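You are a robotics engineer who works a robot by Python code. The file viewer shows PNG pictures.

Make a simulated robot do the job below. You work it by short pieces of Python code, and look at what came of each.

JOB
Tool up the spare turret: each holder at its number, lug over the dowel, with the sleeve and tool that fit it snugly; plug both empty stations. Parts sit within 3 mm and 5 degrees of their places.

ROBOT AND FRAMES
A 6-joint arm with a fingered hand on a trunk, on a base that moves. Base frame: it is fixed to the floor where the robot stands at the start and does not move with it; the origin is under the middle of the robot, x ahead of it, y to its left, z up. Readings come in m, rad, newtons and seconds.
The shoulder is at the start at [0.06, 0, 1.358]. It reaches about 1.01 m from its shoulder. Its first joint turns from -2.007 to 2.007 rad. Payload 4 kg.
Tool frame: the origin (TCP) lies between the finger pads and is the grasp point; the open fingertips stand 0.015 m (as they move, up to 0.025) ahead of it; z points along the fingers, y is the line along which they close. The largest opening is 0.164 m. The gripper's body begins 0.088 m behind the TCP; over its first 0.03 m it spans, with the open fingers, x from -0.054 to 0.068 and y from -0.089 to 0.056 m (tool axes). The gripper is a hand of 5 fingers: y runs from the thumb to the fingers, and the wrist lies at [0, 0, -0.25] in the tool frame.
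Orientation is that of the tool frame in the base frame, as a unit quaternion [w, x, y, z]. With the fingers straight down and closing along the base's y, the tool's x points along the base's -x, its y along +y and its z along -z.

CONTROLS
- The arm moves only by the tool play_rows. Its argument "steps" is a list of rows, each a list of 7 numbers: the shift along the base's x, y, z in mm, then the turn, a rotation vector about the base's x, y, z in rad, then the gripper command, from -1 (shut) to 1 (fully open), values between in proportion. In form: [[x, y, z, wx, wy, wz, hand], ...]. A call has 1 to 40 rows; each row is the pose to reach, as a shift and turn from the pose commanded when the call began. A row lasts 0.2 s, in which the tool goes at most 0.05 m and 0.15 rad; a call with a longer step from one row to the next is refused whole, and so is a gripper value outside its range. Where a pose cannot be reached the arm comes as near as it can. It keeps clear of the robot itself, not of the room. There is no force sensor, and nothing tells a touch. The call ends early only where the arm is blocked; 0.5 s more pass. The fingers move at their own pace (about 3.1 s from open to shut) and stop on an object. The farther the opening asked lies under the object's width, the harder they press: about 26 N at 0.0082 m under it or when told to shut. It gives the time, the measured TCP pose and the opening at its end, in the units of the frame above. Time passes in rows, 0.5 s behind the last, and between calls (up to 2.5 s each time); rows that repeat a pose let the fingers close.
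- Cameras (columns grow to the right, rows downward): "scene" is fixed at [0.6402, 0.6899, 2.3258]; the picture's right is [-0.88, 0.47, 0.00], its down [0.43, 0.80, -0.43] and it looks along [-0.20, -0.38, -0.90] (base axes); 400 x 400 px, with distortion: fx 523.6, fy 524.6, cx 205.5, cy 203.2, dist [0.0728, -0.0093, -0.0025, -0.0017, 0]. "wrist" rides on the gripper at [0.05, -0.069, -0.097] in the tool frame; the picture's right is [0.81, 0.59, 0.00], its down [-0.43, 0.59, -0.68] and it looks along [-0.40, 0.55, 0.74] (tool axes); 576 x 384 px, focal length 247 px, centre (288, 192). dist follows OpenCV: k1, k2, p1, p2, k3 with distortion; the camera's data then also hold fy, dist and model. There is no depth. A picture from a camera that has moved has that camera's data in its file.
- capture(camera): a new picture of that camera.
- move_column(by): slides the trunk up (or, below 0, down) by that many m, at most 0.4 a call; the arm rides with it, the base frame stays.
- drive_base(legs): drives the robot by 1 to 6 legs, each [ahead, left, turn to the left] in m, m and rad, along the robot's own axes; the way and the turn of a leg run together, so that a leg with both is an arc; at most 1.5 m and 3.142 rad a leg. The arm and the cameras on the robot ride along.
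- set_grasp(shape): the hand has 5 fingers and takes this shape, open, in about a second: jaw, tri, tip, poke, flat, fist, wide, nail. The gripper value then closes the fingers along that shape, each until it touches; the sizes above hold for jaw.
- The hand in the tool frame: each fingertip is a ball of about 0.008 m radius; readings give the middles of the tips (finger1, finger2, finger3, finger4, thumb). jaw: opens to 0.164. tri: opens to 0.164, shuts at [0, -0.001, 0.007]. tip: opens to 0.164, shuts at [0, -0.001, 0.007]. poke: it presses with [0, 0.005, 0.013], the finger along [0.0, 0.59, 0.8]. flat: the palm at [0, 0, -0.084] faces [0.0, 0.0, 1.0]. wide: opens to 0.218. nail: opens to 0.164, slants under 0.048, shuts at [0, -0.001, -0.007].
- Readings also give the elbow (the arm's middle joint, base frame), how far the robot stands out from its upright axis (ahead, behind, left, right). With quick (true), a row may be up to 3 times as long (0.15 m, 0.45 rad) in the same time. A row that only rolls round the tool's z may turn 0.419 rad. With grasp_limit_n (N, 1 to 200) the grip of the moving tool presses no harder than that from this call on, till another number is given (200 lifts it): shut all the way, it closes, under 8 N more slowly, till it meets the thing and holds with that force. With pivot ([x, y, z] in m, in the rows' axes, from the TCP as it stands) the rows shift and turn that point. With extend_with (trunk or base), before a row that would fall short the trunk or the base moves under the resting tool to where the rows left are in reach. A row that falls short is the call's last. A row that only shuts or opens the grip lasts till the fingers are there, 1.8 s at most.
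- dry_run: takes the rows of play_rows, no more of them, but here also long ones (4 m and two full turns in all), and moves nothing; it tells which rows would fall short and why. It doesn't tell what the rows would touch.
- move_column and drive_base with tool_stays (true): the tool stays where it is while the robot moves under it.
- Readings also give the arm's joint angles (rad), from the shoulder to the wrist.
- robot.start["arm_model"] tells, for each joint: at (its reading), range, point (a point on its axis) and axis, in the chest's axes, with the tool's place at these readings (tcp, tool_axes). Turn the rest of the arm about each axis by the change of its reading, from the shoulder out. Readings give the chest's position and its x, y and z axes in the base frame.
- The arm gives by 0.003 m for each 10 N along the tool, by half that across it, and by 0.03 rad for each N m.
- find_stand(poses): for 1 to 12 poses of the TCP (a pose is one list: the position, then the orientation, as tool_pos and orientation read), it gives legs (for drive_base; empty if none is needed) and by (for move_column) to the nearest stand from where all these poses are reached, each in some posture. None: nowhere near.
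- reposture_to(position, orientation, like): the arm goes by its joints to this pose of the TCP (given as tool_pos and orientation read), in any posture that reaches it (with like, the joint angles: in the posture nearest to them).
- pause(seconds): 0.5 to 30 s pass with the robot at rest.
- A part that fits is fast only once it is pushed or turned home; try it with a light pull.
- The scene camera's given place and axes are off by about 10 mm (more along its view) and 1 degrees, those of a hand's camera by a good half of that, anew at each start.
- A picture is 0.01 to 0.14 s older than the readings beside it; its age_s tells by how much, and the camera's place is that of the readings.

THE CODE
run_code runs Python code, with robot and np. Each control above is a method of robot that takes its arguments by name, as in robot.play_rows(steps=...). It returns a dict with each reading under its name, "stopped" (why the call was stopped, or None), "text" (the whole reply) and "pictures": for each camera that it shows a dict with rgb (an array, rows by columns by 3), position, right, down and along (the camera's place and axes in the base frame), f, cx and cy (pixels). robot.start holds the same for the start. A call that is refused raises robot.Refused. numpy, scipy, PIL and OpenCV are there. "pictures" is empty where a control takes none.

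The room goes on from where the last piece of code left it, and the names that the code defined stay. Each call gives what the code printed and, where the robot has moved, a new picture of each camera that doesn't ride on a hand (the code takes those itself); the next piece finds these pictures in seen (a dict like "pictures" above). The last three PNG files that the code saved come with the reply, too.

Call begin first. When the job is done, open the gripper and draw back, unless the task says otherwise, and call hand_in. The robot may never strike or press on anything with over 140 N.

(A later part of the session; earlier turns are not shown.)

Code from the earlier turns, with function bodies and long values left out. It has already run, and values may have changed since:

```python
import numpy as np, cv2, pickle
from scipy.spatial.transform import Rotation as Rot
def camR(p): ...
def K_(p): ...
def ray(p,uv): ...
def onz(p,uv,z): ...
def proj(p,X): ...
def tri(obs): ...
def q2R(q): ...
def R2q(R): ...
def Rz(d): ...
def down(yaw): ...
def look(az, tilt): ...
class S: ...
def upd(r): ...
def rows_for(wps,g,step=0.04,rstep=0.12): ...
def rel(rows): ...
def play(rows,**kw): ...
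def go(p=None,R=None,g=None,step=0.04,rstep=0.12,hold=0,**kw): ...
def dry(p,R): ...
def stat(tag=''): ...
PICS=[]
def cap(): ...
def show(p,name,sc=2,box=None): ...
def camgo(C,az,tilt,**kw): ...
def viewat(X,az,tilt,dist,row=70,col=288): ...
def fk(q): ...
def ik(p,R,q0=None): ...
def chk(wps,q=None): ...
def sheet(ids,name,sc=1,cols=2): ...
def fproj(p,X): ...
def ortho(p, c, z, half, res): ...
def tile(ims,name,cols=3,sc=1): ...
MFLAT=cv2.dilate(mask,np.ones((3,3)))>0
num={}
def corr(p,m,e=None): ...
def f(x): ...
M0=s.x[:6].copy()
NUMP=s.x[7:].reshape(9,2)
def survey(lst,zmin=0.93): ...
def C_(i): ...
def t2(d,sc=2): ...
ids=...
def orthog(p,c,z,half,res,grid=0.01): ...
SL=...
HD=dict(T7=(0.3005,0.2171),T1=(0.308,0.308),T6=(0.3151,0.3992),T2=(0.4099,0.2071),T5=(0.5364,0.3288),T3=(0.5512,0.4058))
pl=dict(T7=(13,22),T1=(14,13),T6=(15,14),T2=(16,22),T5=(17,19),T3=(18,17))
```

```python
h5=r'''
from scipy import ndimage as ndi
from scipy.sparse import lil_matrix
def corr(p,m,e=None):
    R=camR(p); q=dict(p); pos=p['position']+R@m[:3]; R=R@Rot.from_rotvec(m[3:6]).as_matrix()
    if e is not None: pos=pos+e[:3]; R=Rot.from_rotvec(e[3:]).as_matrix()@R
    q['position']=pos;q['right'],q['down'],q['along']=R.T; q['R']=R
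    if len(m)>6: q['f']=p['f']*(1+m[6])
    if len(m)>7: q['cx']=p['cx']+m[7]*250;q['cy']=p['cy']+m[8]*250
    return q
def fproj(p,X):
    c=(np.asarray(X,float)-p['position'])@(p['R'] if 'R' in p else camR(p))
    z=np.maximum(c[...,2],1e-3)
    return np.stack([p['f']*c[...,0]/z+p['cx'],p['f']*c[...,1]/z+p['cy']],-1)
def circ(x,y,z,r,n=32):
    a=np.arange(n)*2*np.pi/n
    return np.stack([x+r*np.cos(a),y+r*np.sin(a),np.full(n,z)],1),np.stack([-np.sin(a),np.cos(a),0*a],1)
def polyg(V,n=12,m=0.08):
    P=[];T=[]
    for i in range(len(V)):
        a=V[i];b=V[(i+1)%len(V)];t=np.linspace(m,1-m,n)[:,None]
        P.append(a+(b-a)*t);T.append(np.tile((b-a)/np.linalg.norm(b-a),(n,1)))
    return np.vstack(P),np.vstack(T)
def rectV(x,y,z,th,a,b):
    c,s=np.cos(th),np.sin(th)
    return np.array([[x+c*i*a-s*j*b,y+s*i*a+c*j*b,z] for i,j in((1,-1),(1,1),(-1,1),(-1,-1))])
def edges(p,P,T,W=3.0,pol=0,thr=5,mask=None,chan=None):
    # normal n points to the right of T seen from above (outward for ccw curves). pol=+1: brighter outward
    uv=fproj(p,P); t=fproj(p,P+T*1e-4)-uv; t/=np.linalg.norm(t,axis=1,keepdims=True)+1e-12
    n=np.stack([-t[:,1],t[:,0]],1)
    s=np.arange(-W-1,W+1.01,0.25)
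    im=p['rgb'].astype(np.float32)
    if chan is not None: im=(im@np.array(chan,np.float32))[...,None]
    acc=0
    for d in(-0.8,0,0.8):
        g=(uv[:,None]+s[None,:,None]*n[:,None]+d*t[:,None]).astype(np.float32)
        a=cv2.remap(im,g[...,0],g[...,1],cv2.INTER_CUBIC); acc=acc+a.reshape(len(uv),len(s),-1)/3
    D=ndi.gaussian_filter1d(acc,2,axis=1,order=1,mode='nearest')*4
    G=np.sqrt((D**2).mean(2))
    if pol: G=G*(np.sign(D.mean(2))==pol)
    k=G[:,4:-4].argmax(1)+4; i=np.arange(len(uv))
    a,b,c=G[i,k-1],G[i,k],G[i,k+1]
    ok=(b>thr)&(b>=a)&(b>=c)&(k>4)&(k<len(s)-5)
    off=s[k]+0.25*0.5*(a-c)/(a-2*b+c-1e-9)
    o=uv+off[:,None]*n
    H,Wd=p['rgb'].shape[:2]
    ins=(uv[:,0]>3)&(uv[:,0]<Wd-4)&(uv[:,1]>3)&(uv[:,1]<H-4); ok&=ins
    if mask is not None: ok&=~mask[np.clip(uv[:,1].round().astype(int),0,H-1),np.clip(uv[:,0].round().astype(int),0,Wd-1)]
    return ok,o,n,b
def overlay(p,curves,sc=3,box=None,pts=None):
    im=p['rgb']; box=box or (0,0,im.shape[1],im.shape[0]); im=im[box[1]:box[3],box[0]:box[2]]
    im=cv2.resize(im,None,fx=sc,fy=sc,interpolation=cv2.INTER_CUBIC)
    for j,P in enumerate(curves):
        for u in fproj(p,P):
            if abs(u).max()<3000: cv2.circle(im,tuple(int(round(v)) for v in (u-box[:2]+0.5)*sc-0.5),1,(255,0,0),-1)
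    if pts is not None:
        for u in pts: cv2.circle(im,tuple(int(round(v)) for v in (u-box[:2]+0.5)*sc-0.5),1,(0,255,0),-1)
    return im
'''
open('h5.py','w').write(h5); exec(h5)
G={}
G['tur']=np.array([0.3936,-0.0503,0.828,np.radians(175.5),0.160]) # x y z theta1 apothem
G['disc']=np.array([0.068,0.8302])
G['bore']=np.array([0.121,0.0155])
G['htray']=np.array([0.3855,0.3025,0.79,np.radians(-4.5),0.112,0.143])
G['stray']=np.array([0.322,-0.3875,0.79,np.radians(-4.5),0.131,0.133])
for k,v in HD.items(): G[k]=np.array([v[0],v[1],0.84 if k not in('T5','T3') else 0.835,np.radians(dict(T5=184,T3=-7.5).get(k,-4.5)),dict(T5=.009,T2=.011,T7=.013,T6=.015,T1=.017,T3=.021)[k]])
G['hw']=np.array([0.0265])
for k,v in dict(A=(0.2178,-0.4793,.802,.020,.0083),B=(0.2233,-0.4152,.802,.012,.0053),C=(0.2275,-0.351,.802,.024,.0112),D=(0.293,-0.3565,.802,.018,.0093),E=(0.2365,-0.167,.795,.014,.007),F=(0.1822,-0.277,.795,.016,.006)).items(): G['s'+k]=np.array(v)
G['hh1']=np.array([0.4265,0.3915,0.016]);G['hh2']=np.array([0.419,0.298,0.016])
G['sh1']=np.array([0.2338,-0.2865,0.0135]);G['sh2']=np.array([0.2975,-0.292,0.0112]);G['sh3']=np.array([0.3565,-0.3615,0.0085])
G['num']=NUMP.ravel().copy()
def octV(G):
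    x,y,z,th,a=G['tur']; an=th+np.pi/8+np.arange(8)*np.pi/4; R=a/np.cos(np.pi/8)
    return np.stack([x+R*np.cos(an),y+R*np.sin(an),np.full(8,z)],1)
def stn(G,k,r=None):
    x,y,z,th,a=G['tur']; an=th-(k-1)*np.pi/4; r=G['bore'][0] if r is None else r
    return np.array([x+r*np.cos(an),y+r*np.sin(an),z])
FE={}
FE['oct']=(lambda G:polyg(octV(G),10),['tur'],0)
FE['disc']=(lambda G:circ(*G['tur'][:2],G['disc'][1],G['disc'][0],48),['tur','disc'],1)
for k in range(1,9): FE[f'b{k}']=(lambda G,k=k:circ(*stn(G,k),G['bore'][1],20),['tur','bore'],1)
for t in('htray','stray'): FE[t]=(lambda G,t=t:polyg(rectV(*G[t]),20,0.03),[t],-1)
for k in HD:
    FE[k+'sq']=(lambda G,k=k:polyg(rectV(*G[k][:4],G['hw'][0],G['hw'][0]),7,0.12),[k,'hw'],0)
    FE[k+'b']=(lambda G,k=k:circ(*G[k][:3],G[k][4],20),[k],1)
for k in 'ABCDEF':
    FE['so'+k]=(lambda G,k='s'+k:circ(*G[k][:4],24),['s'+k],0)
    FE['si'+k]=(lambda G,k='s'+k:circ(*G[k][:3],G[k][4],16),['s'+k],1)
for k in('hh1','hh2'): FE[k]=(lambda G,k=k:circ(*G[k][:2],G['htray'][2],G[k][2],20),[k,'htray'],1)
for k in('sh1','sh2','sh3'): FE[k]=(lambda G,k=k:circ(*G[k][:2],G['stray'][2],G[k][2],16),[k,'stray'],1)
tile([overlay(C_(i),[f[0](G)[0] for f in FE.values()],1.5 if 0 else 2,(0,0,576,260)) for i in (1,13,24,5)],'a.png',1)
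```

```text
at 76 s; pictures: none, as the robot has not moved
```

View /workdir/runs/start0/a.png

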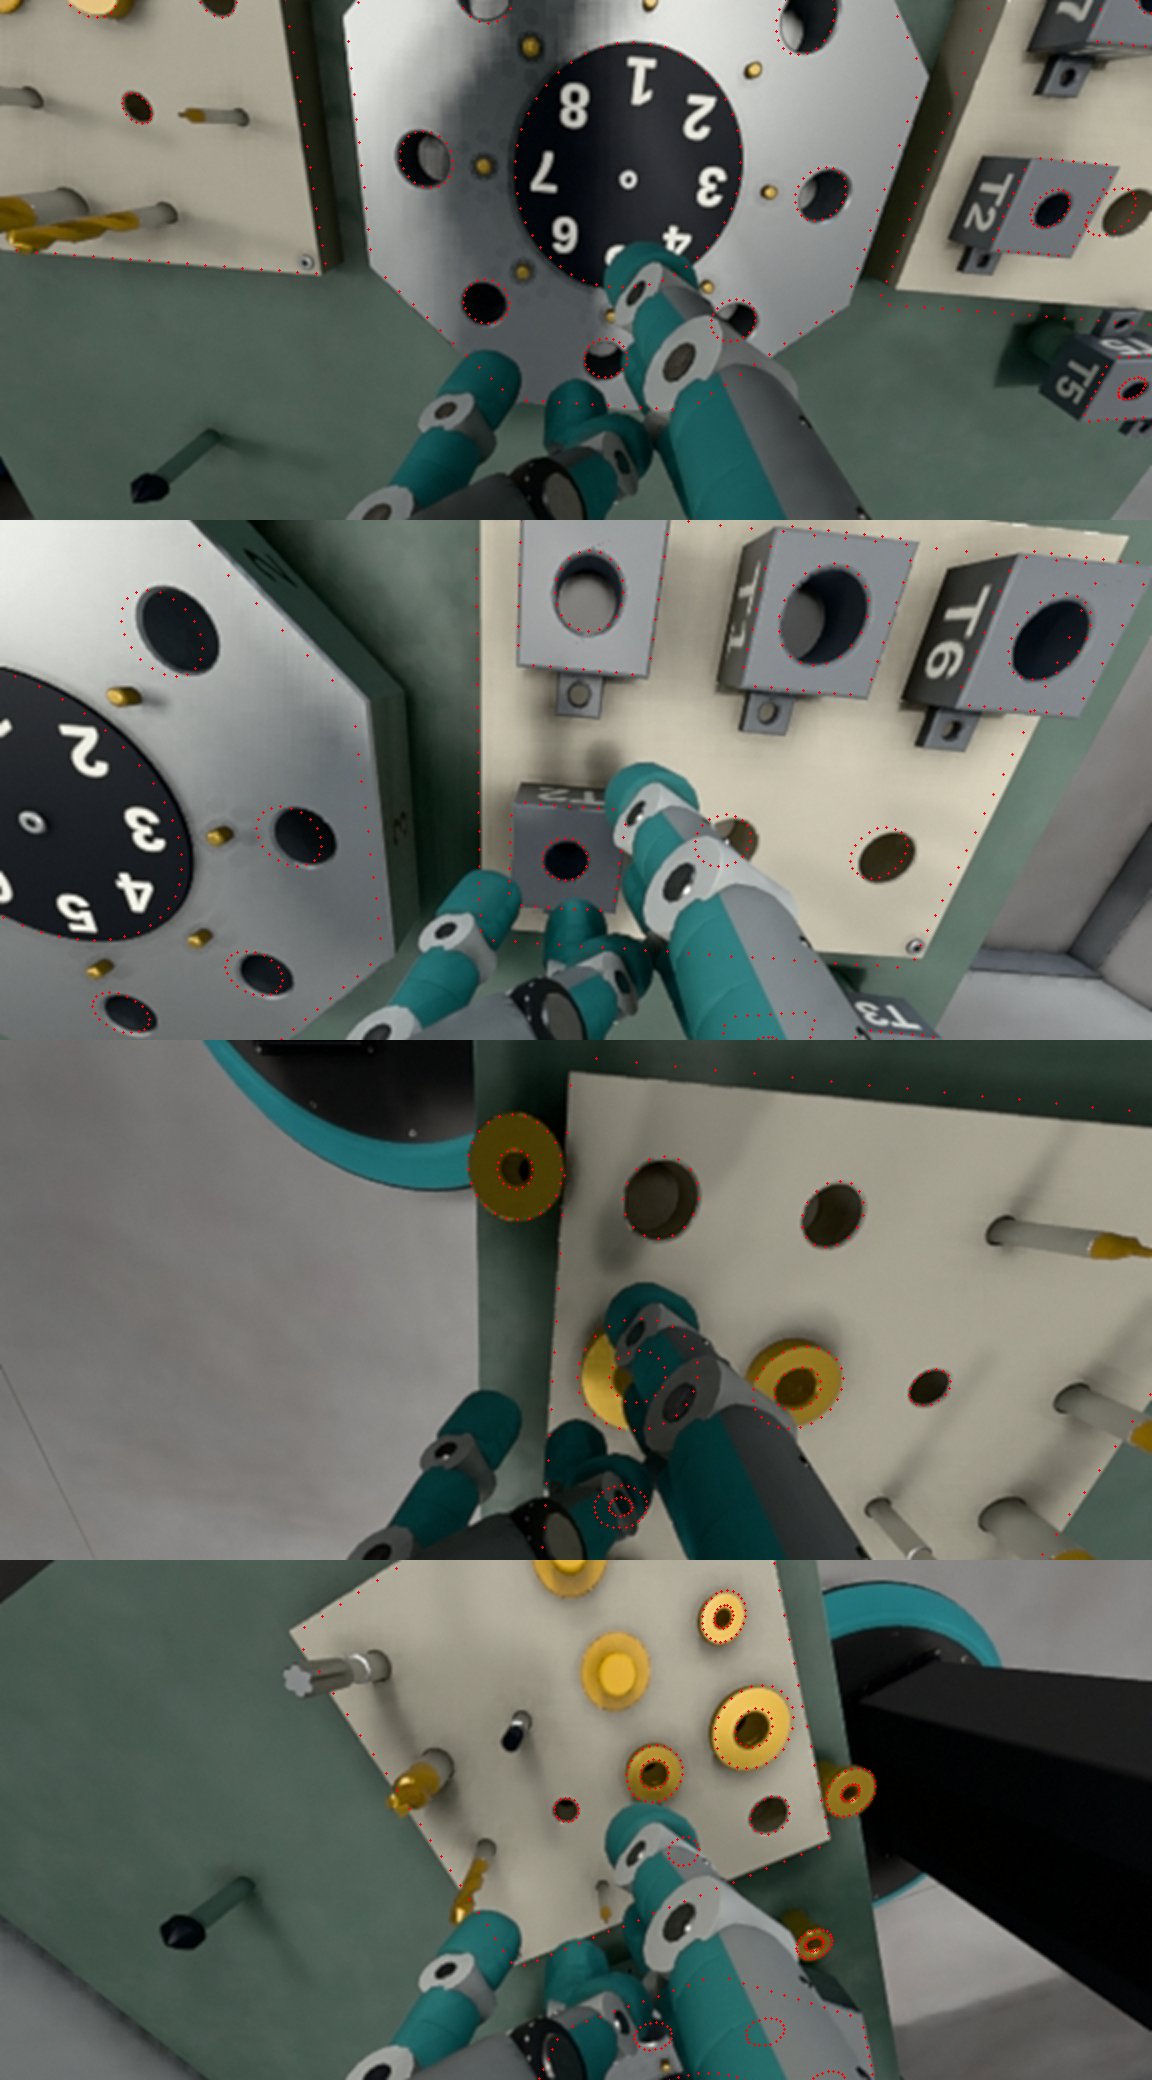

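```python
h6=r'''
def bundle(G,FE,ids,M,E,meas,pts=None,st=0.0005,sr=0.001,iters=3,c=0.5,fixM=False,fixG=(),prior=0.004):
    keys=[k for k in G if k not in fixG]; off={};n=0
    for k in keys: off[k]=n;n+=len(G[k])
    nM=len(M);oM=n;n+=nM;oE={}
    for i in ids: oE[i]=n;n+=6
    for it in range(iters):
        H=np.zeros((n,n));b=np.zeros(n);allr={}
        base={f:FE[f][0](G)[0] for f in FE};dP={}
        for f in FE:
            dP[f]=[]
            for k in FE[f][1]:
                if k not in off: continue
                for j in range(len(G[k])):
                    G2=dict(G);G2[k]=G[k].copy();G2[k][j]+=1e-6
                    dP[f].append((off[k]+j,(FE[f][0](G2)[0]-base[f])/1e-6))
        for i in ids:
            p=PICS[i];c0=corr(p,M,E[i]);cs=[]
            for j in range(nM):
                m=M.copy();m[j]+=1e-6;cs.append((oM+j,corr(p,m,E[i])))
            for j in range(6):
                e=E[i].copy();e[j]+=1e-6;cs.append((oE[i]+j,corr(p,M,e)))
            for (f,sel,o,nn,w0) in meas[i]:
                P=base[f][sel];u=fproj(c0,P);r=((u-o)*nn).sum(1)
                J=[((fproj(cc,P)-u)*nn).sum(1)/1e-6 for _,cc in cs]+[((fproj(c0,P+d[sel]*1e-6)-u)*nn).sum(1)/1e-6 for _,d in dP[f]]
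                ix=[a for a,_ in cs]+[a for a,_ in dP[f]];J=np.array(J).T
                w=w0/(1+(r/c)**2)/0.5**2
                H[np.ix_(ix,ix)]+=J.T@(J*w[:,None]);b[ix]+=J.T@(w*r);allr[(i,f)]=r
            sg=np.r_[[st]*3,[sr]*3];ix=np.arange(oE[i],oE[i]+6);H[ix,ix]+=1/sg**2;b[ix]+=E[i]/sg**2
        ix=np.arange(oM);H[ix,ix]+=1/(prior*3)**2
        ix=np.arange(oM,oM+nM);H[ix,ix]+=1e14 if fixM else 1/0.02**2
        d=-np.linalg.solve(H,b)
        for k in keys: G[k]=G[k]+d[off[k]:off[k]+len(G[k])]
        M=M+d[oM:oM+nM]
        for i in ids: E[i]=E[i]+d[oE[i]:oE[i]+6]
    sd=np.sqrt(np.diag(np.linalg.inv(H)))
    return M,allr,{**{k:sd[off[k]:off[k]+len(G[k])] for k in keys},'M':sd[oM:oM+nM]}
def measure(p,G,FE,W,mask,maxang=58,names=None):
    out=[]
    for f in (names or FE):
        if FE[f][2] is None: continue
        P,T=FE[f][0](G)
        d=P-p['position'];d/=np.linalg.norm(d,axis=1,keepdims=True)
        vis=(d@p['along']>0.3)&(-d[:,2]>np.cos(np.radians(maxang)))
        if not vis.any(): continue
        ok,o,n,b=edges(p,P,T,W,FE[f][2],4,mask); ok&=vis
        if ok.sum()>=4: out.append((f,np.where(ok)[0],o[ok],n[ok],np.minimum(b[ok]/15,1)))
    return out
'''
open('h6.py','w').write(h6); exec(h6)
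# polarity check: normal direction in the image
p=C_(1);P,T=FE['disc'][0](G);ok,o,n,b=edges(p,P,T); print(((fproj(p,P)-fproj(p,P.mean(0)))*n).sum(1)[:3])
G['tur'][2]=0.823
G['htray']=np.array([0.3805,0.3055,0.79,np.radians(-4.5),0.113,0.142]);G['stray']=np.array([0.322,-0.389,0.79,np.radians(-4.5),0.130,0.130])
G['hh1'][:2]=(0.428,0.396);G['hh2'][:2]=(0.4205,0.303)
FE['num']=(lambda G:(np.c_[G['num'].reshape(9,2),np.full(9,G['disc'][1])],None),['num','disc'],None)
ids=list(range(len(PICS)));E={i:np.zeros(6) for i in ids};M=M0.copy()
def nummeas(i):
    ks=[k for (a,k) in num if a==i]
    if not ks: return []
    o=np.array([num[(i,k)] for k in ks])
    return [('num',np.array(ks),o,np.tile(v,(len(ks),1)),np.full(len(ks),3.)) for v in([1.,0],[0,1.])]
for W,c in((7,2),(5,1.5),(3,0.8),(2,0.5),(2,0.4)):
    meas={i:measure(corr(PICS[i],M,E[i]),G,FE,W,MFLAT)+nummeas(i) for i in ids}
    M,allr,sd=bundle(G,FE,ids,M,E,meas,c=c)
    r=np.concatenate(list(allr.values()));print(W,len(r),np.median(abs(r)),M)
for k in G: print(k,G[k],sd[k]*1000)
print(sd['M']*1000); EE=np.array([E[i] for i in ids]);print(EE.std(0)*1000)
```

```text
[54.9003 54.5553 54.1884]
7 7272 0.3527960087517997 [ 0.0023 -0.0002 -0.0026  0.0012  0.0052  0.0029]
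5 7356 0.2682143540977824 [ 0.0024 -0.0001 -0.0026  0.0017  0.0052  0.0023]
3 7359 0.23815642761560124 [ 0.0024  0.     -0.0026  0.0021  0.0052  0.0021]
2 7281 0.21300668569424236 [ 0.0024  0.0001 -0.0024  0.0026  0.0052  0.002 ]
2 7262 0.20706412827081783 [ 0.0024  0.0001 -0.0024  0.0027  0.0052  0.0019]
tur [ 0.3942 -0.0503  0.8232  3.0604  0.1644] [0.1384 0.1371 0.6741 0.4322 0.0701]
disc [0.07   0.8268] [0.0436 0.6766]
bore [0.1248 0.0152] [0.059  0.0235]
htray [ 0.3727  0.3027  0.7983 -0.0812  0.1102  0.1404] [0.1827 0.1851 0.673  0.5724 0.079  0.0926]
stray [ 0.3216 -0.3909  0.7904 -0.0811  0.1322  0.1323] [0.1787 0.1801 0.6825 0.513  0.0791 0.0836]
T7 [ 0.3002  0.2162  0.8399 -0.076   0.0125] [0.173  0.1713 0.6862 4.2895 0.0601]
T1 [ 0.3078  0.308   0.84   -0.0782  0.0161] [0.1857 0.1857 0.6911 3.7277 0.0594]
T6 [ 0.3151  0.4004  0.8394 -0.08    0.0141] [0.2079 0.2368 0.7131 3.8601 0.0631]
T2 [ 0.41    0.2071  0.8401 -0.0806  0.0101] [0.1606 0.166  0.6778 3.0295 0.0456]
T5 [0.5364 0.3291 0.8346 3.239  0.0081] [0.2134 0.2061 0.6893 4.4772 0.0579]
T3 [ 0.5523  0.4059  0.8336 -0.1307  0.0201] [0.2345 0.2336 0.6738 4.3055 0.0595]
hw [0.0268] [0.0279]
sA [ 0.2181 -0.4786  0.803   0.0196  0.0081] [0.2001 0.2201 0.702  0.0404 0.0415]
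sB [ 0.2233 -0.4148  0.8028  0.0116  0.005 ] [0.1831 0.1862 0.6971 0.0323 0.04  ]
sC [ 0.2285 -0.3509  0.803   0.0236  0.0109] [0.1724 0.1724 0.6932 0.0428 0.0587]
sD [ 0.2923 -0.3563  0.8028  0.0176  0.009 ] [0.1702 0.1694 0.6898 0.0398 0.0541]
sE [ 0.2365 -0.1663  0.7949  0.0138  0.0069] [0.1542 0.1554 0.689  0.0437 0.0567]
sF [ 0.182  -0.2767  0.7954  0.0163  0.0056] [0.1789 0.1765 0.7014 0.0541 0.0777]
hh1 [0.425  0.3906 0.0157] [0.2209 0.2309 0.0673]
hh2 [0.4176 0.299  0.0157] [0.1863 0.1868 0.0466]
sh1 [ 0.2336 -0.2874  0.0133] [0.1725 0.1721 0.0537]
sh2 [ 0.2972 -0.2926  0.0108] [0.1677 0.1681 0.0452]
sh3 [ 0.3558 -0.3616  0.0083] [0.1813 0.1812 0.0446]
num [ 0.3945 -0.0498  0.342  -0.0456  0.3607 -0.0107  0.3985  0.0006  0.4335 -0.0168  0.4459 -0.0538  0.4275 -0.0887  0.3927 -0.1016  0.3552 -0.0831] [0.1786 0.1763 0.1974 0.1926 0.2133 0.2069 0.2467 0.2197 0.3126 0.3444 0.2095 0.2187 0.1882 0.1834 0.1754 0.1779 0.1709 0.1758]
[0.1356 0.3913 0.601  0.3789 0.3179 0.3613]
[0.4836 0.5752 0.4587 0.9909 0.6133 0.6895]
at 76 s; pictures: none, as the robot has not moved
```

```python
def CE(i): return corr(PICS[i],M,E.get(i))
tile([overlay(CE(i),[f[0](G)[0] for f in FE.values()],2,(0,0,576,250)) for i in (1,13,16)],'a.png',1)
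tile([overlay(CE(i),[f[0](G)[0] for f in FE.values()],2,(0,0,576,250)) for i in (19,22,30)],'b.png',1)
for i in ids: print(i,E[i]*1000)
```

```text
0 [0.1038 1.3137 0.0951 0.9757 0.3385 0.5366]
1 [-0.0329 -0.1492 -0.6659 -1.6712 -0.646   1.5178]
2 [ 0.6891  0.25   -0.2515 -0.7129 -0.0313 -1.0533]
3 [ 0.1263 -0.3918  0.3588 -2.375   0.1554  0.2477]
4 [-0.1024 -0.0712  0.1641 -0.0303 -0.1172  0.2021]
5 [-0.5845  0.1631 -0.1281  0.2696  0.6846 -0.2513]
6 [ 0.5222  0.6508  0.5073 -0.3165 -1.1848 -0.4638]
7 [ 0.3297 -0.5831  0.6405 -1.1581 -0.9828  0.0948]
8 [ 0.5579 -0.3016 -0.372   1.827  -1.4417  0.2744]
9 [ 0.3018  0.1211  0.2915  0.33   -0.7721 -0.102 ]
10 [-0.2385  0.0727  0.0781 -0.2421 -0.1648 -0.5338]
11 [ 0.7704  0.1077 -0.976  -1.797   0.0171 -0.7277]
12 [-0.3368 -0.7968  0.185  -0.4237 -0.0717  0.3699]
13 [-0.5833 -1.0511  0.1391 -0.398   0.7536  1.5155]
14 [ 0.1316 -0.1037  0.2367 -0.8799 -0.4331 -0.6986]
15 [ 0.0797 -1.02    0.2269 -0.8239  0.1976 -0.7428]
16 [-1.0963  0.9153  0.5425  1.3981  1.3873  0.3527]
17 [ 0.2429  0.3771  0.3022  0.4595 -0.31    0.3253]
18 [-0.1068  0.443   0.0695  0.5312  0.0159 -0.6937]
19 [ 0.48    0.5808  0.1693  2.1481 -0.284   0.3885]
20 [ 0.0456 -0.3646 -0.7167  0.1637 -0.2108 -0.0967]
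21 [-0.4465 -0.6352 -0.3578 -0.3906  1.0262 -0.9614]
22 [ 0.6076 -0.803  -0.3989 -0.4331 -0.4121  1.4282]
23 [-0.4581  1.0248  0.122   0.2047  0.1674 -0.4514]
24 [-0.7526  0.0196  0.5848  0.102   0.3752 -0.4592]
25 [ 0.5744  0.0216 -0.9951  0.3873  0.5085  0.1916]
26 [-0.9135  0.4972  0.3952  0.2909  0.4447  0.3859]
27 [-0.208   0.3757 -0.1958  0.2649  0.1999  0.5252]
28 [ 0.5949 -0.1436  0.4888 -0.2679 -0.44   -0.4859]
29 [-0.2677 -0.6435 -0.8516 -0.9734  0.1748 -1.0989]
30 [-0.0301  0.1238  0.312   1.3618 -0.7745  0.3435]
at 76 s; pictures: a.png, b.png
```

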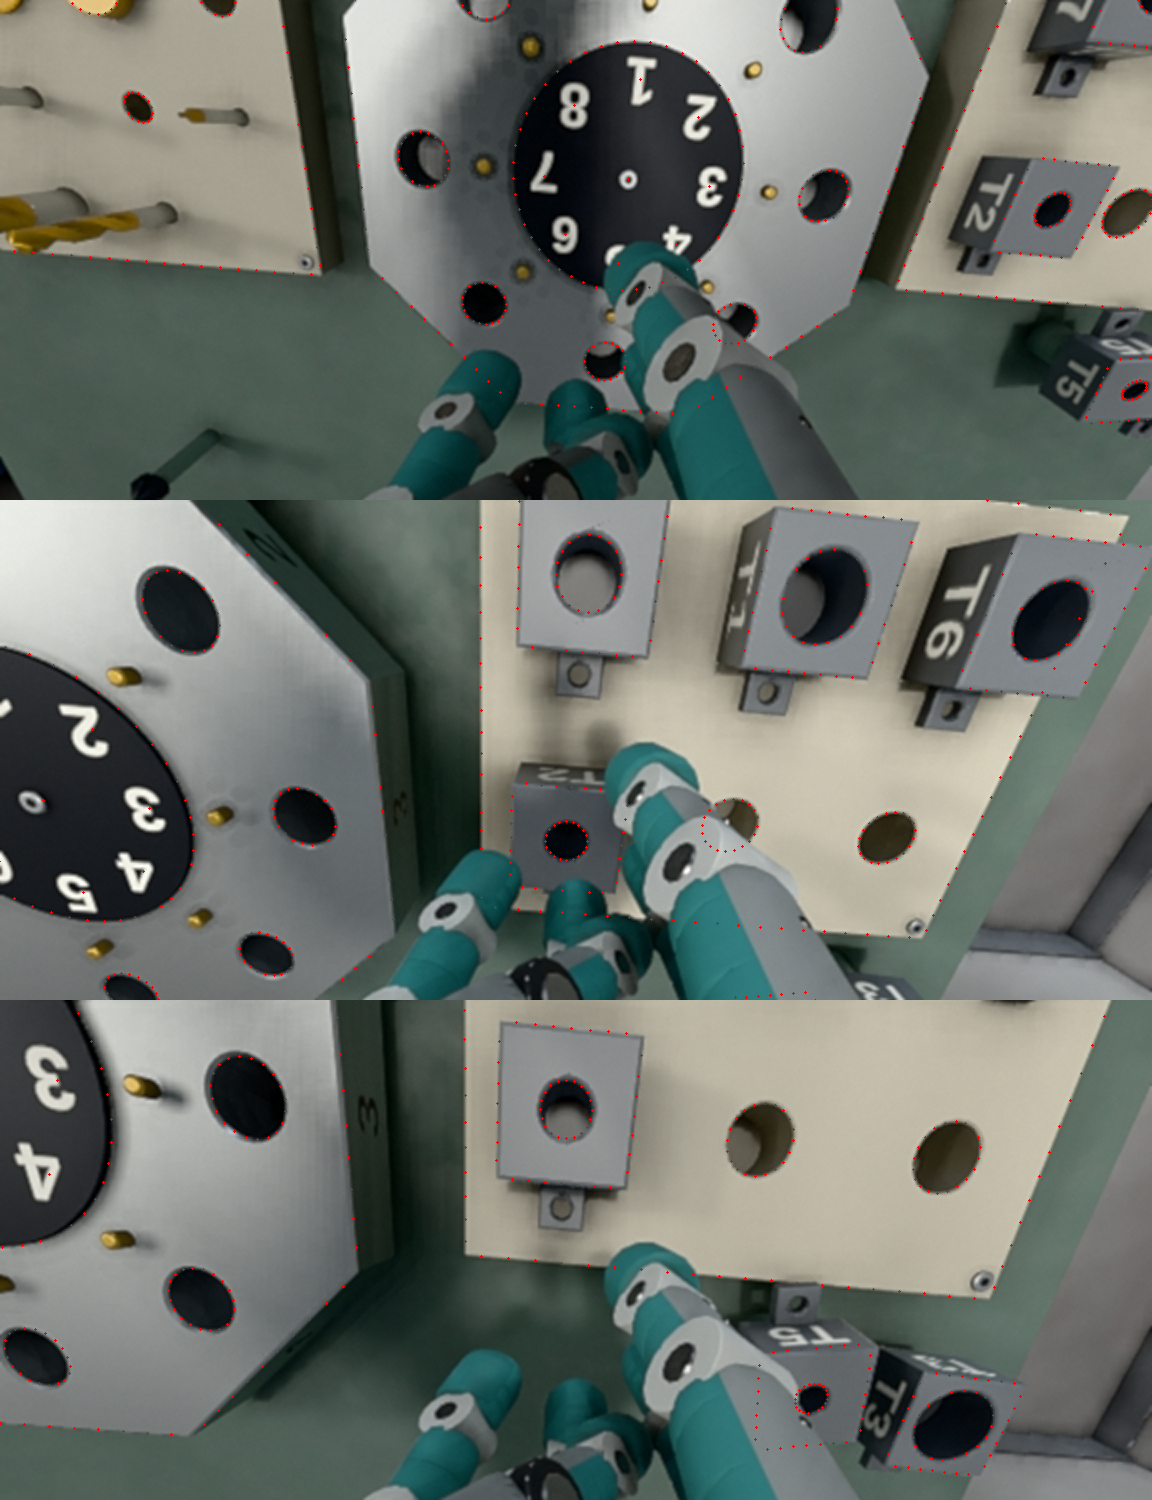

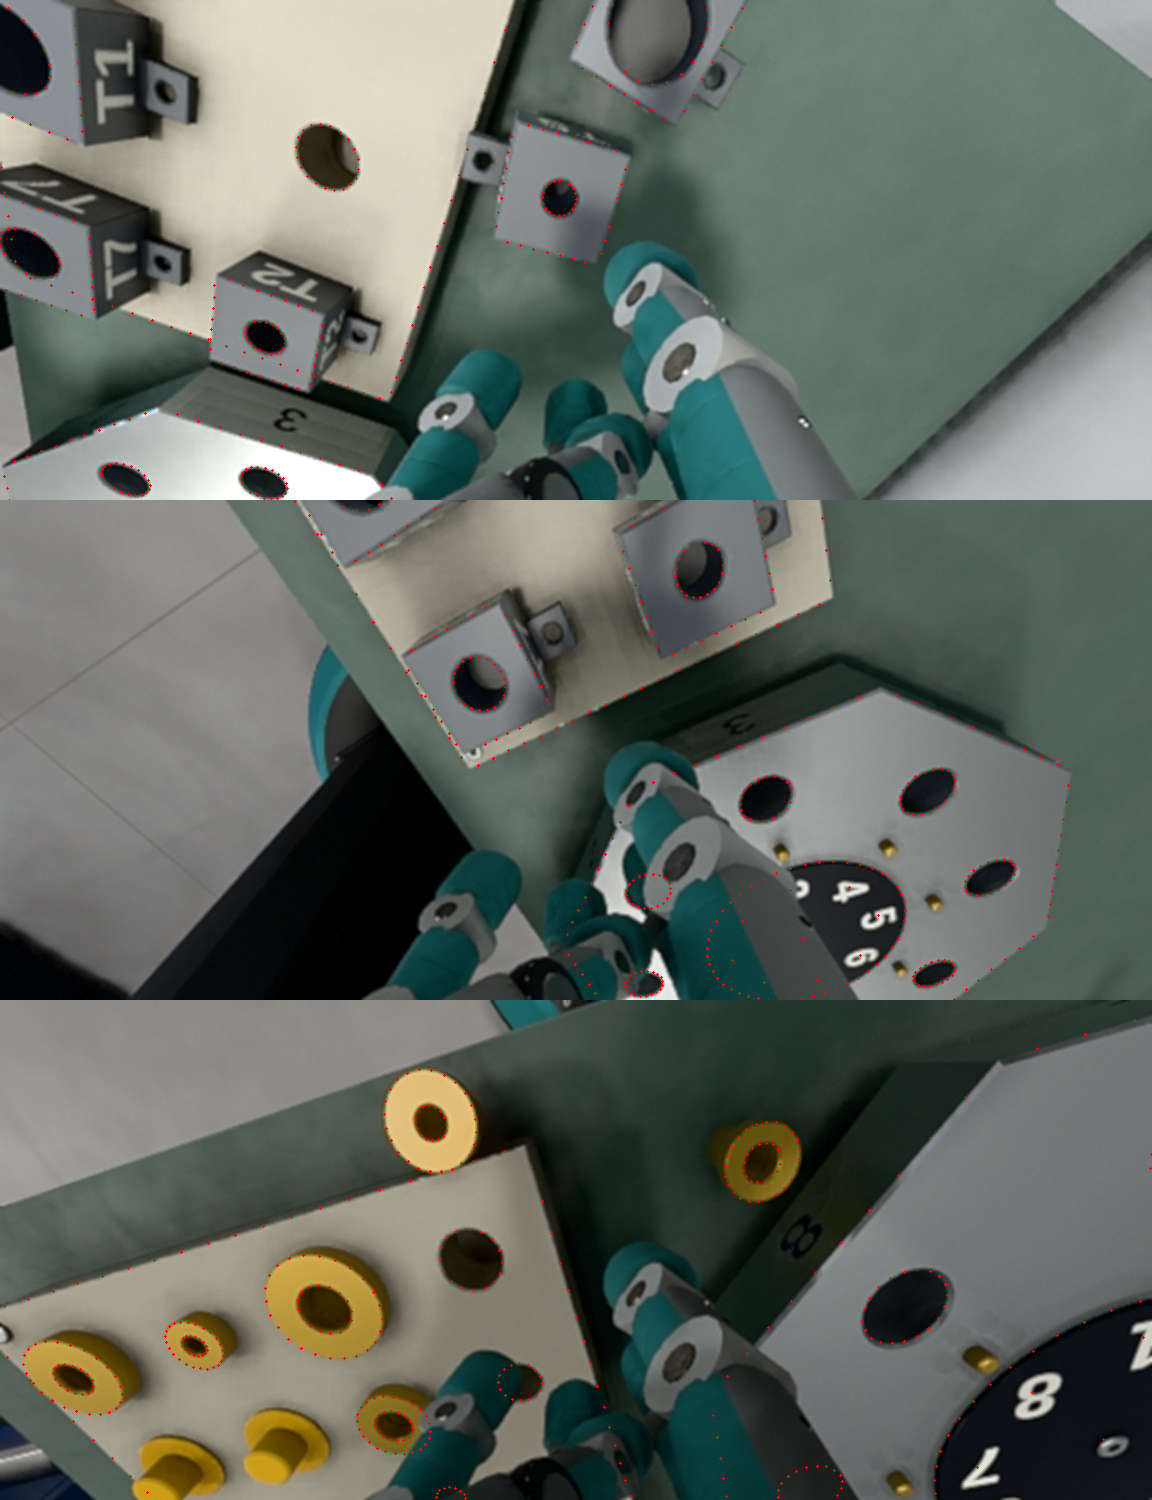

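```python
# nominal mount from the readings
Rs=Rot.from_matrix([p['tool_R'].inv().as_matrix()@camR(p) for p in PICS]); RM=Rs.mean()
print(RM.as_matrix().T, np.degrees((Rs*RM.inv()).as_rotvec().std(0)))
tp=np.array([p['tool_R'].inv().apply(p['position']-p['tool_pos']) for p in PICS]); print(tp.mean(0),tp.std(0))
CAMP=np.array([0.085*np.cos(np.radians(54)),-0.085*np.sin(np.radians(54)),-0.097]); print(CAMP)
def toolpose(c):
    # true tool pose from a corrected camera
    Rc=Rot.from_matrix(c['R'])*Rot.from_rotvec(M[3:6]).inv(); pc=c['position']-Rc.apply(M[:3])
    Rt=Rc*RM.inv(); return pc-Rt.apply(CAMP),Rt
for i in ids:
    p=PICS[i];pt,Rt=toolpose(CE(i))
    print(i,'true-cmd',np.round((pt-p['cp'])*1000,1),np.round(np.degrees((Rt*p['cR'].inv()).as_rotvec()),2),' read-true',np.round((p['tool_pos']-pt)*1000,1),np.round(np.degrees((p['tool_R']*Rt.inv()).as_rotvec()),2))
go([0.33,-0.15,1.0],look(-20,10)); go([0.42,-0.05,1.0],down(-90))
TIPS={}
for sh in ['jaw','tri','tip','nail']:
    upd(robot.set_grasp(shape=sh)); TIPS[sh]=[]
    for g in (1,0.5,0.2,0,-0.2,-0.4,-0.6,-0.8,-1):
        go(g=g,hold=2); TIPS[sh].append((g,S.gap,np.array(S.r['fingertips'])))
        print(sh,g,S.gap,(np.array(S.r['fingertips'])*1000).round(0).astype(int).tolist())
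        if g in(-0.2,-0.8): cap()
sheet(list(range(len(PICS)-8,len(PICS))),'a.png',1,2)
```

```text
[[ 0.809   0.5877  0.    ]
 [-0.4323  0.5952 -0.6774]
 [-0.3981  0.548   0.7356]] [0.0842 0.0768 0.0717]
[ 0.0498 -0.069  -0.0962] [0.0008 0.0008 0.0006]
[ 0.05   -0.0688 -0.097 ]
0 true-cmd [ 0.3 -1.3 -0.1] [-0.08  0.25  0.17]  read-true [ 0.9 -0.2  1.1] [0.03 0.02 0.09]
1 true-cmd [-1.2 -0.8  0.7] [0.02 0.3  0.16]  read-true [0.3 0.4 1.9] [ 0.02 -0.09  0.09]
2 true-cmd [-0.8 -2.4  0.1] [-0.06  0.29  0.14]  read-true [-0.1 -0.4  0.7] [ 0.1  -0.07  0.1 ]
3 true-cmd [-0.8 -1.7  0.1] [-0.2   0.12  0.24]  read-true [0.  0.3 0.8] [ 0.03 -0.11 -0.07]
4 true-cmd [-0.9 -1.5  0.1] [ 0.3   0.14 -0.15]  read-true [-0.2  0.5  0.5] [ 0.1   0.08 -0.04]
5 true-cmd [ 0.1 -1.7  0.4] [ 0.14 -0.13  0.13]  read-true [-1.6  1.2  0.5] [ 0.   -0.02 -0.03]
6 true-cmd [-1.  -2.2  0.5] [-0.07 -0.09 -0.2 ]  read-true [ 0.2 -0.1 -0.2] [ 0.18 -0.03 -0.02]
7 true-cmd [-0.8 -2.4 -0.3] [-0.28  0.05 -0.03]  read-true [0.9 1.2 1.5] [0.08 0.05 0.03]
8 true-cmd [ 0.1 -1.8 -0.7] [ 0.01  0.15 -0.  ]  read-true [0.6 1.  0.6] [ 0.06  0.06 -0.02]
9 true-cmd [-0.3 -0.9  0.3] [ 0.02 -0.09 -0.11]  read-true [ 0.1 -1.7  1. ] [ 0.03  0.11 -0.2 ]
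10 true-cmd [ 0.9 -0.9 -0. ] [ 0.13 -0.01 -0.17]  read-true [-0.5 -0.2 -0.1] [ 0.06  0.06 -0.03]
11 true-cmd [ 1.6 -0.5 -0.8] [-0.35 -0.08 -0.06]  read-true [-0.5 -0.4  0.1] [-0.01  0.07  0.09]
12 true-cmd [ 0.7 -0.7 -0. ] [ 0.08 -0.01 -0.1 ]  read-true [-0.2  0.7  0.9] [ 0.07 -0.14 -0.08]
13 true-cmd [-0.3 -1.6 -0.5] [-0.11 -0.15  0.23]  read-true [1.2 0.5 1.1] [-0.12  0.11 -0.05]
14 true-cmd [-1.2 -0.4 -0.3] [-0.13 -0.09  0.13]  read-true [0.5 1.1 1. ] [ 0.   -0.    0.03]
15 true-cmd [ 0.  -1.4 -0.9] [-0.35  0.1  -0.05]  read-true [0.1 0.8 0.9] [-0.03 -0.01  0.08]
16 true-cmd [-0.1 -2.2 -1.5] [-0.01  0.18  0.14]  read-true [0.9 0.1 0.8] [-0.01  0.01  0.01]
17 true-cmd [ 0.5 -1.8 -0. ] [-0.04  0.37  0.15]  read-true [-0.2  0.2  1.7] [-0.03 -0.11  0.  ]
18 true-cmd [ 0.1 -1.7 -0.8] [-0.11  0.   -0.08]  read-true [-0.9  1.1  0.8] [ 0.08  0.09 -0.05]
19 true-cmd [ 0.4 -1.  -0.5] [0.06 0.04 0.06]  read-true [-1.5  0.   0.9] [-0.05  0.11  0.01]
20 true-cmd [ 0.3 -1.  -0.3] [-0.18 -0.04 -0.15]  read-true [-1.4 -0.3  0.8] [-0.   -0.06 -0.1 ]
21 true-cmd [ 0.9  0.4 -0.8] [-0.11  0.15 -0.02]  read-true [-0.  -0.3  0.9] [ 0.04  0.05 -0.  ]
22 true-cmd [ 1.6 -1.7  0.7] [-0.25  0.16  0.05]  read-true [-0.2 -0.8  0.7] [-0.05 -0.09  0.03]
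23 true-cmd [-0.7 -1.  -1.3] [ 0.   -0.16  0.18]  read-true [-0.4 -0.4 -0.1] [-0.01  0.02  0.03]
24 true-cmd [-0.8 -1.1 -0.3] [-0.   -0.11 -0.16]  read-true [-0.  -0.3 -0.4] [-0.06 -0.09 -0.02]
25 true-cmd [-0.6 -1.4 -0.7] [ 0.21 -0.04 -0.19]  read-true [0.7 0.6 1.4] [0.02 0.05 0.03]
26 true-cmd [-1.  -1.3 -0.2] [ 0.14 -0.03 -0.18]  read-true [ 0.2 -0.2  1. ] [0.09 0.04 0.03]
27 true-cmd [ 0.1 -0.9 -1.1] [ 0.21 -0.06 -0.2 ]  read-true [-0.8 -0.2  0.9] [0.02 0.07 0.05]
28 true-cmd [-1.3 -1.9 -0.2] [ 0.18 -0.11 -0.08]  read-true [ 0.2  0.  -0.4] [-0.02 -0.07  0.  ]
29 true-cmd [-0.8 -1.8 -1.5] [ 0.12  0.25 -0.14]  read-true [1.3 0.6 1.7] [ 0.01 -0.02  0.01]
30 true-cmd [-1.6 -1.1 -0.3] [ 0.15 -0.15 -0.09]  read-true [0.  1.4 1.1] [-0.04  0.02 -0.  ]
jaw 1 0.163 [[85, -28, 6], [53, 73, 7], [-53, 72, 6], [-85, -28, 7], [1, -90, 6]]
jaw 0.5 0.1216 [[66, -22, 8], [41, 56, 7], [-41, 56, 6], [-66, -21, 6], [0, -70, 6]]
jaw 0.2 0.0977 [[54, -18, 8], [33, 46, 6], [-34, 46, 8], [-54, -18, 6], [-1, -57, 6]]
jaw 0 0.0816 [[47, -15, 7], [28, 39, 6], [-30, 39, 7], [-46, -14, 6], [0, -49, 7]]
jaw -0.2 0.0649 [[38, -12, 7], [24, 33, 6], [-24, 33, 7], [-39, -13, 5], [0, -41, 7]]
jaw -0.4 0.0495 [[31, -10, 6], [19, 27, 7], [-19, 27, 7], [-31, -10, 6], [0, -33, 8]]
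jaw -0.6 0.0316 [[22, -7, 7], [13, 18, 7], [-14, 19, 5], [-22, -8, 6], [0, -22, 6]]
jaw -0.8 0.0175 [[13, -4, 5], [7, 11, 5], [-7, 12, 5], [-13, -4, 4], [0, -15, 5]]
jaw -1 0.0 [[9, -3, 9], [3, 5, 10], [-5, 5, 11], [-10, -4, 8], [0, -6, 8]]
tri 1 0.1633 [[113, -37, -11], [53, 72, 6], [-54, 73, 6], [-113, -38, -11], [0, -90, 7]]
tri 0.5 0.1228 [[113, -36, -12], [41, 56, 7], [-40, 57, 7], [-107, -35, -7], [0, -69, 7]]
tri 0.2 0.0982 [[113, -37, -11], [34, 46, 7], [-33, 46, 6], [-113, -37, -11], [0, -56, 7]]
tri 0 0.0824 [[110, -36, -8], [29, 39, 6], [-28, 40, 6], [-113, -37, -11], [0, -49, 6]]
tri -0.2 0.065 [[110, -36, -8], [24, 33, 7], [-24, 34, 6], [-113, -36, -11], [0, -41, 8]]
tri -0.4 0.0495 [[110, -36, -10], [19, 26, 7], [-19, 27, 7], [-113, -36, -11], [0, -33, 6]]
tri -0.6 0.0323 [[111, -36, -8], [15, 21, 7], [-15, 20, 7], [-112, -37, -10], [0, -25, 7]]
tri -0.8 0.0163 [[108, -36, -6], [8, 10, 5], [-8, 10, 5], [-111, -36, -8], [1, -12, 4]]
tri -1 0.0002 [[100, -31, 0], [6, 4, 8], [-6, 3, 10], [-102, -33, -2], [0, -2, 4]]
tip 1 0.1633 [[109, -35, -7], [53, 72, 7], [-53, 72, 8], [-112, -36, -11], [0, -89, 6]]
tip 0.5 0.1223 [[113, -36, -11], [41, 57, 6], [-41, 56, 6], [-112, -36, -11], [0, -69, 7]]
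tip 0.2 0.0983 [[113, -37, -11], [34, 46, 7], [-33, 46, 6], [-113, -36, -11], [0, -59, 7]]
tip 0 0.0813 [[113, -37, -11], [29, 39, 7], [-29, 39, 5], [-112, -37, -11], [0, -50, 7]]
tip -0.2 0.0656 [[111, -36, -9], [24, 32, 8], [-25, 34, 6], [-113, -37, -11], [0, -41, 7]]
tip -0.4 0.049 [[109, -36, -8], [20, 26, 6], [-19, 26, 6], [-113, -36, -11], [1, -33, 7]]
tip -0.6 0.0321 [[112, -38, -9], [14, 20, 7], [-14, 19, 7], [-112, -36, -10], [1, -24, 7]]
tip -0.8 0.0169 [[104, -34, -3], [7, 8, 4], [-7, 8, 3], [-108, -35, -7], [0, -10, 3]]
tip -1 0.0005 [[101, -34, -1], [7, 5, 11], [-6, 5, 8], [-100, -33, 0], [0, -2, 5]]
nail 1 0.1642 [[109, -35, -8], [52, 72, 7], [-53, 72, 6], [-113, -36, -11], [0, -90, 8]]
nail 0.5 0.1217 [[109, -35, -8], [41, 56, 7], [-41, 56, 7], [-113, -36, -11], [0, -70, 7]]
nail 0.2 0.0987 [[112, -36, -11], [33, 47, 6], [-32, 46, 7], [-111, -36, -10], [0, -58, 6]]
nail 0 0.0816 [[112, -36, -11], [29, 39, 7], [-29, 40, 7], [-113, -36, -11], [0, -50, 7]]
nail -0.2 0.0636 [[112, -36, -12], [23, 32, 2], [-24, 32, 3], [-112, -37, -10], [-1, -41, 4]]
nail -0.4 0.0492 [[111, -36, -9], [18, 26, -7], [-20, 26, -7], [-112, -35, -11], [0, -31, -7]]
nail -0.6 0.0323 [[112, -36, -10], [14, 20, -8], [-13, 19, -8], [-112, -36, -10], [0, -24, -7]]
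nail -0.8 0.0156 [[112, -37, -10], [9, 12, -9], [-9, 14, -7], [-111, -37, -11], [0, -15, -9]]
nail -1 0.0001 [[99, -32, 0], [6, 4, -7], [-6, 4, -6], [-100, -32, -1], [0, -5, -7]]
at 138 s; pictures: scene, a.png
```

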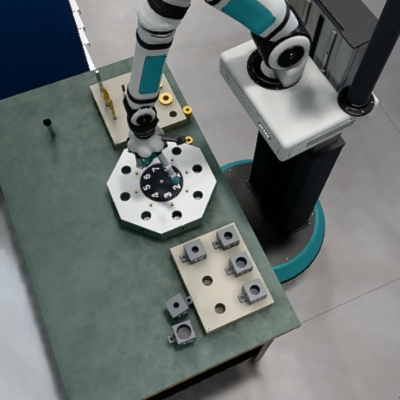

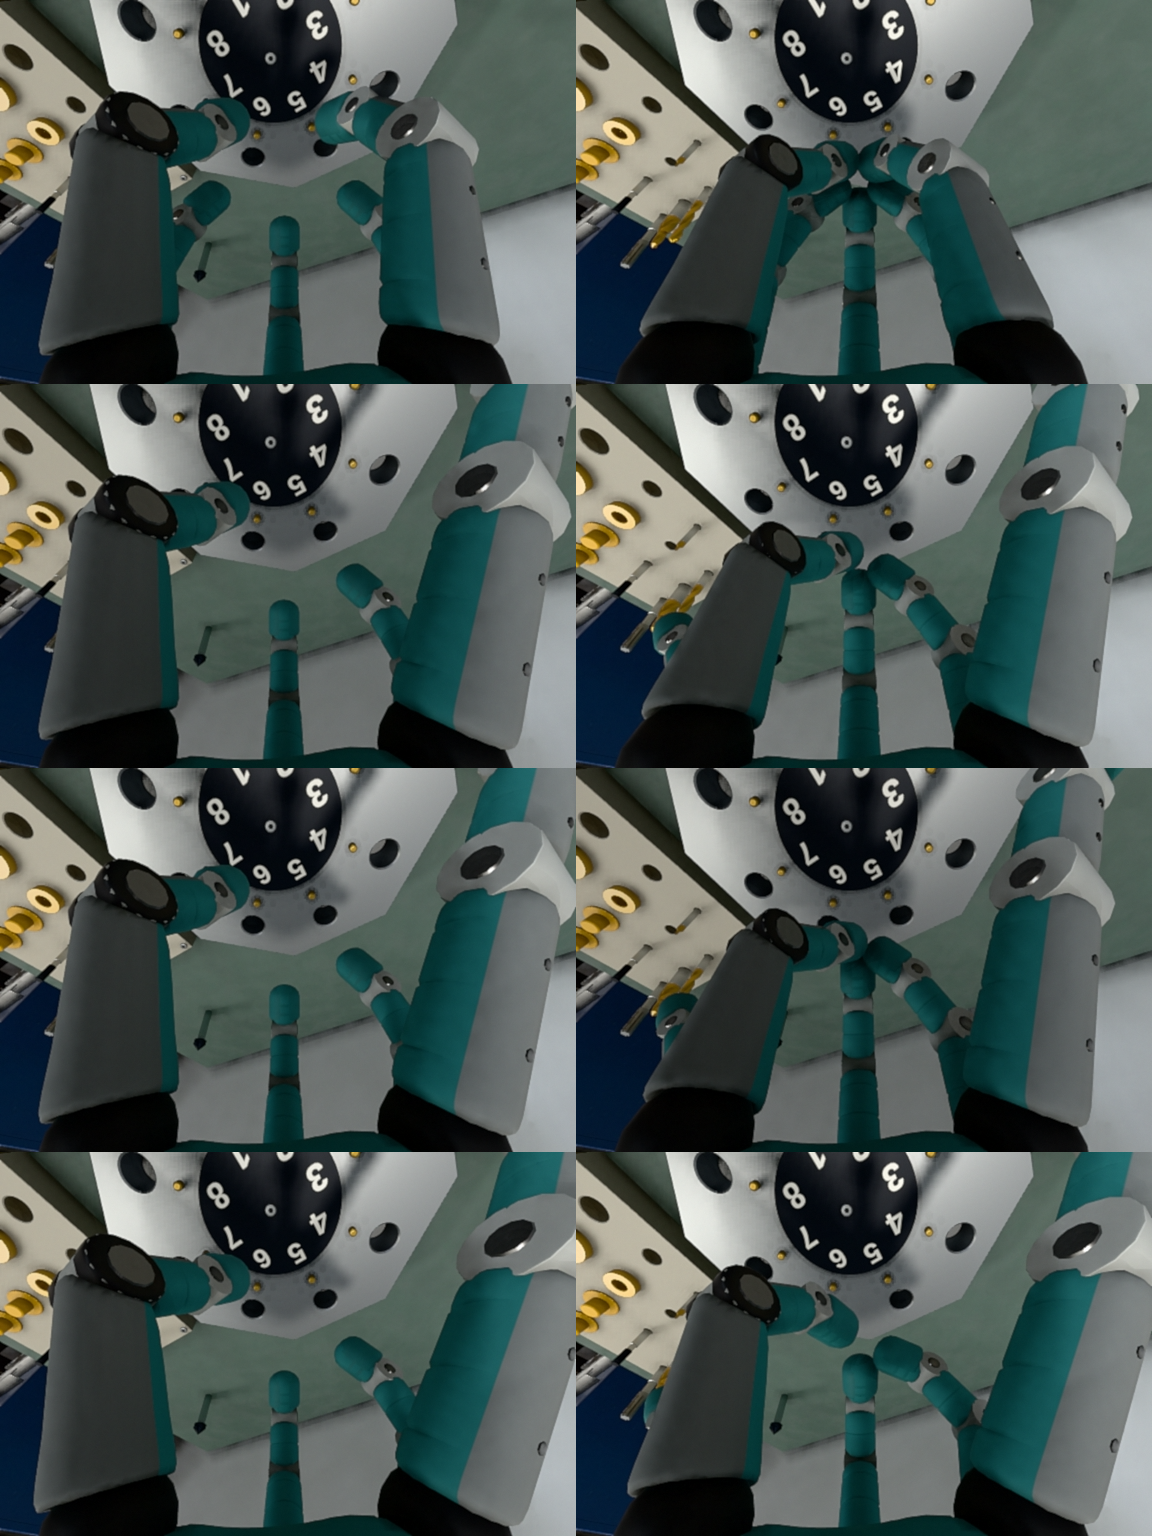

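```python
CAMP=np.array([0.05,-0.0688,-0.0965])
def camtool():
    R=(RM*Rot.from_rotvec(M[3:6])).as_matrix()
    return dict(position=CAMP+RM.apply(M[:3]),R=R,right=R[:,0],down=R[:,1],along=R[:,2],f=246.6,cx=288.,cy=192.)
ct=camtool()
def onfinger(uv,az,off):
    a=np.radians(az);e=np.array([np.cos(a),np.sin(a),0]);n=np.array([-np.sin(a),np.cos(a),0])
    if ct['position']@n<0:n=-n
    r=ray(ct,uv);t=(off-ct['position']@n)/(r@n);X=ct['position']+t*r;return np.round(np.array([X@e,X[2]])*1000,1)
n=len(PICS)
tile([PICS[n-8]['rgb'][60:384],PICS[n-7]['rgb'][60:384]],'a.png',1,2)
for nm,uv,az in [('pip -0.2',(408,126),-18),('dip -0.2',(351,103),-18),('pip -0.8',(928-576,164),-18),('dip -0.8',(884-576,150),-18),('pip 1',(451,104),-18),('dip 1',(436,26),-18),('thumb pip -0.2',(148,124),-90),('thumb dip',(224,120),-90),('f2 pip tri-.8',(386,256),54),('f2 dip tri-.8',(346,202),54),('f2 dip tri-.2',(388,597-384),54),('f1 pip splay',(477,481-384),-18)]:
    print(nm,[onfinger(uv,az,o).tolist() for o in(0.006,0.008,0.010,0.012)])
for i in(n-8,n-7): print(fproj(ct,np.array(PICS[i]['tips'])))
```

```text
pip -0.2 [[65.4, -40.3], [65.6, -43.0], [65.9, -45.7], [66.2, -48.4]]
dip -0.2 [[54.6, -5.0], [55.4, -9.4], [56.2, -13.7], [57.0, -18.0]]
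pip -0.8 [[46.8, -36.1], [47.9, -39.0], [49.1, -41.9], [50.2, -44.8]]
dip -0.8 [[28.4, -5.1], [30.4, -9.5], [32.4, -13.8], [34.4, -18.1]]
pip 1 [[74.7, -44.6], [74.6, -47.1], [74.4, -49.6], [74.3, -52.1]]
dip 1 [[86.8, -12.4], [86.1, -16.4], [85.4, -20.4], [84.7, -24.4]]
thumb pip -0.2 [[65.3, -39.1], [65.5, -41.6], [65.6, -44.2], [65.8, -46.7]]
thumb dip [[46.7, -6.2], [47.6, -10.2], [48.6, -14.1], [49.5, -18.0]]
f2 pip tri-.8 [[47.2, -36.5], [45.3, -38.1], [43.4, -39.7], [41.6, -41.3]]
f2 dip tri-.8 [[33.2, -6.6], [31.7, -9.0], [30.2, -11.4], [28.7, -13.7]]
f2 dip tri-.2 [[58.5, -7.3], [56.3, -9.7], [54.2, -12.0], [52.0, -14.4]]
f1 pip splay [[78.5, -48.3], [78.1, -50.6], [77.8, -52.9], [77.5, -55.3]]
[[332.8538 125.683 ]
 [348.5368 195.7084]
 [283.5394 226.245 ]
 [215.0595 197.967 ]
 [228.2345 123.3257]]
[[297.5204 165.5475]
 [304.3909 188.2427]
 [284.8018 199.8256]
 [259.389  188.3632]
 [265.009  164.0205]]
at 138 s; pictures: a.png
```

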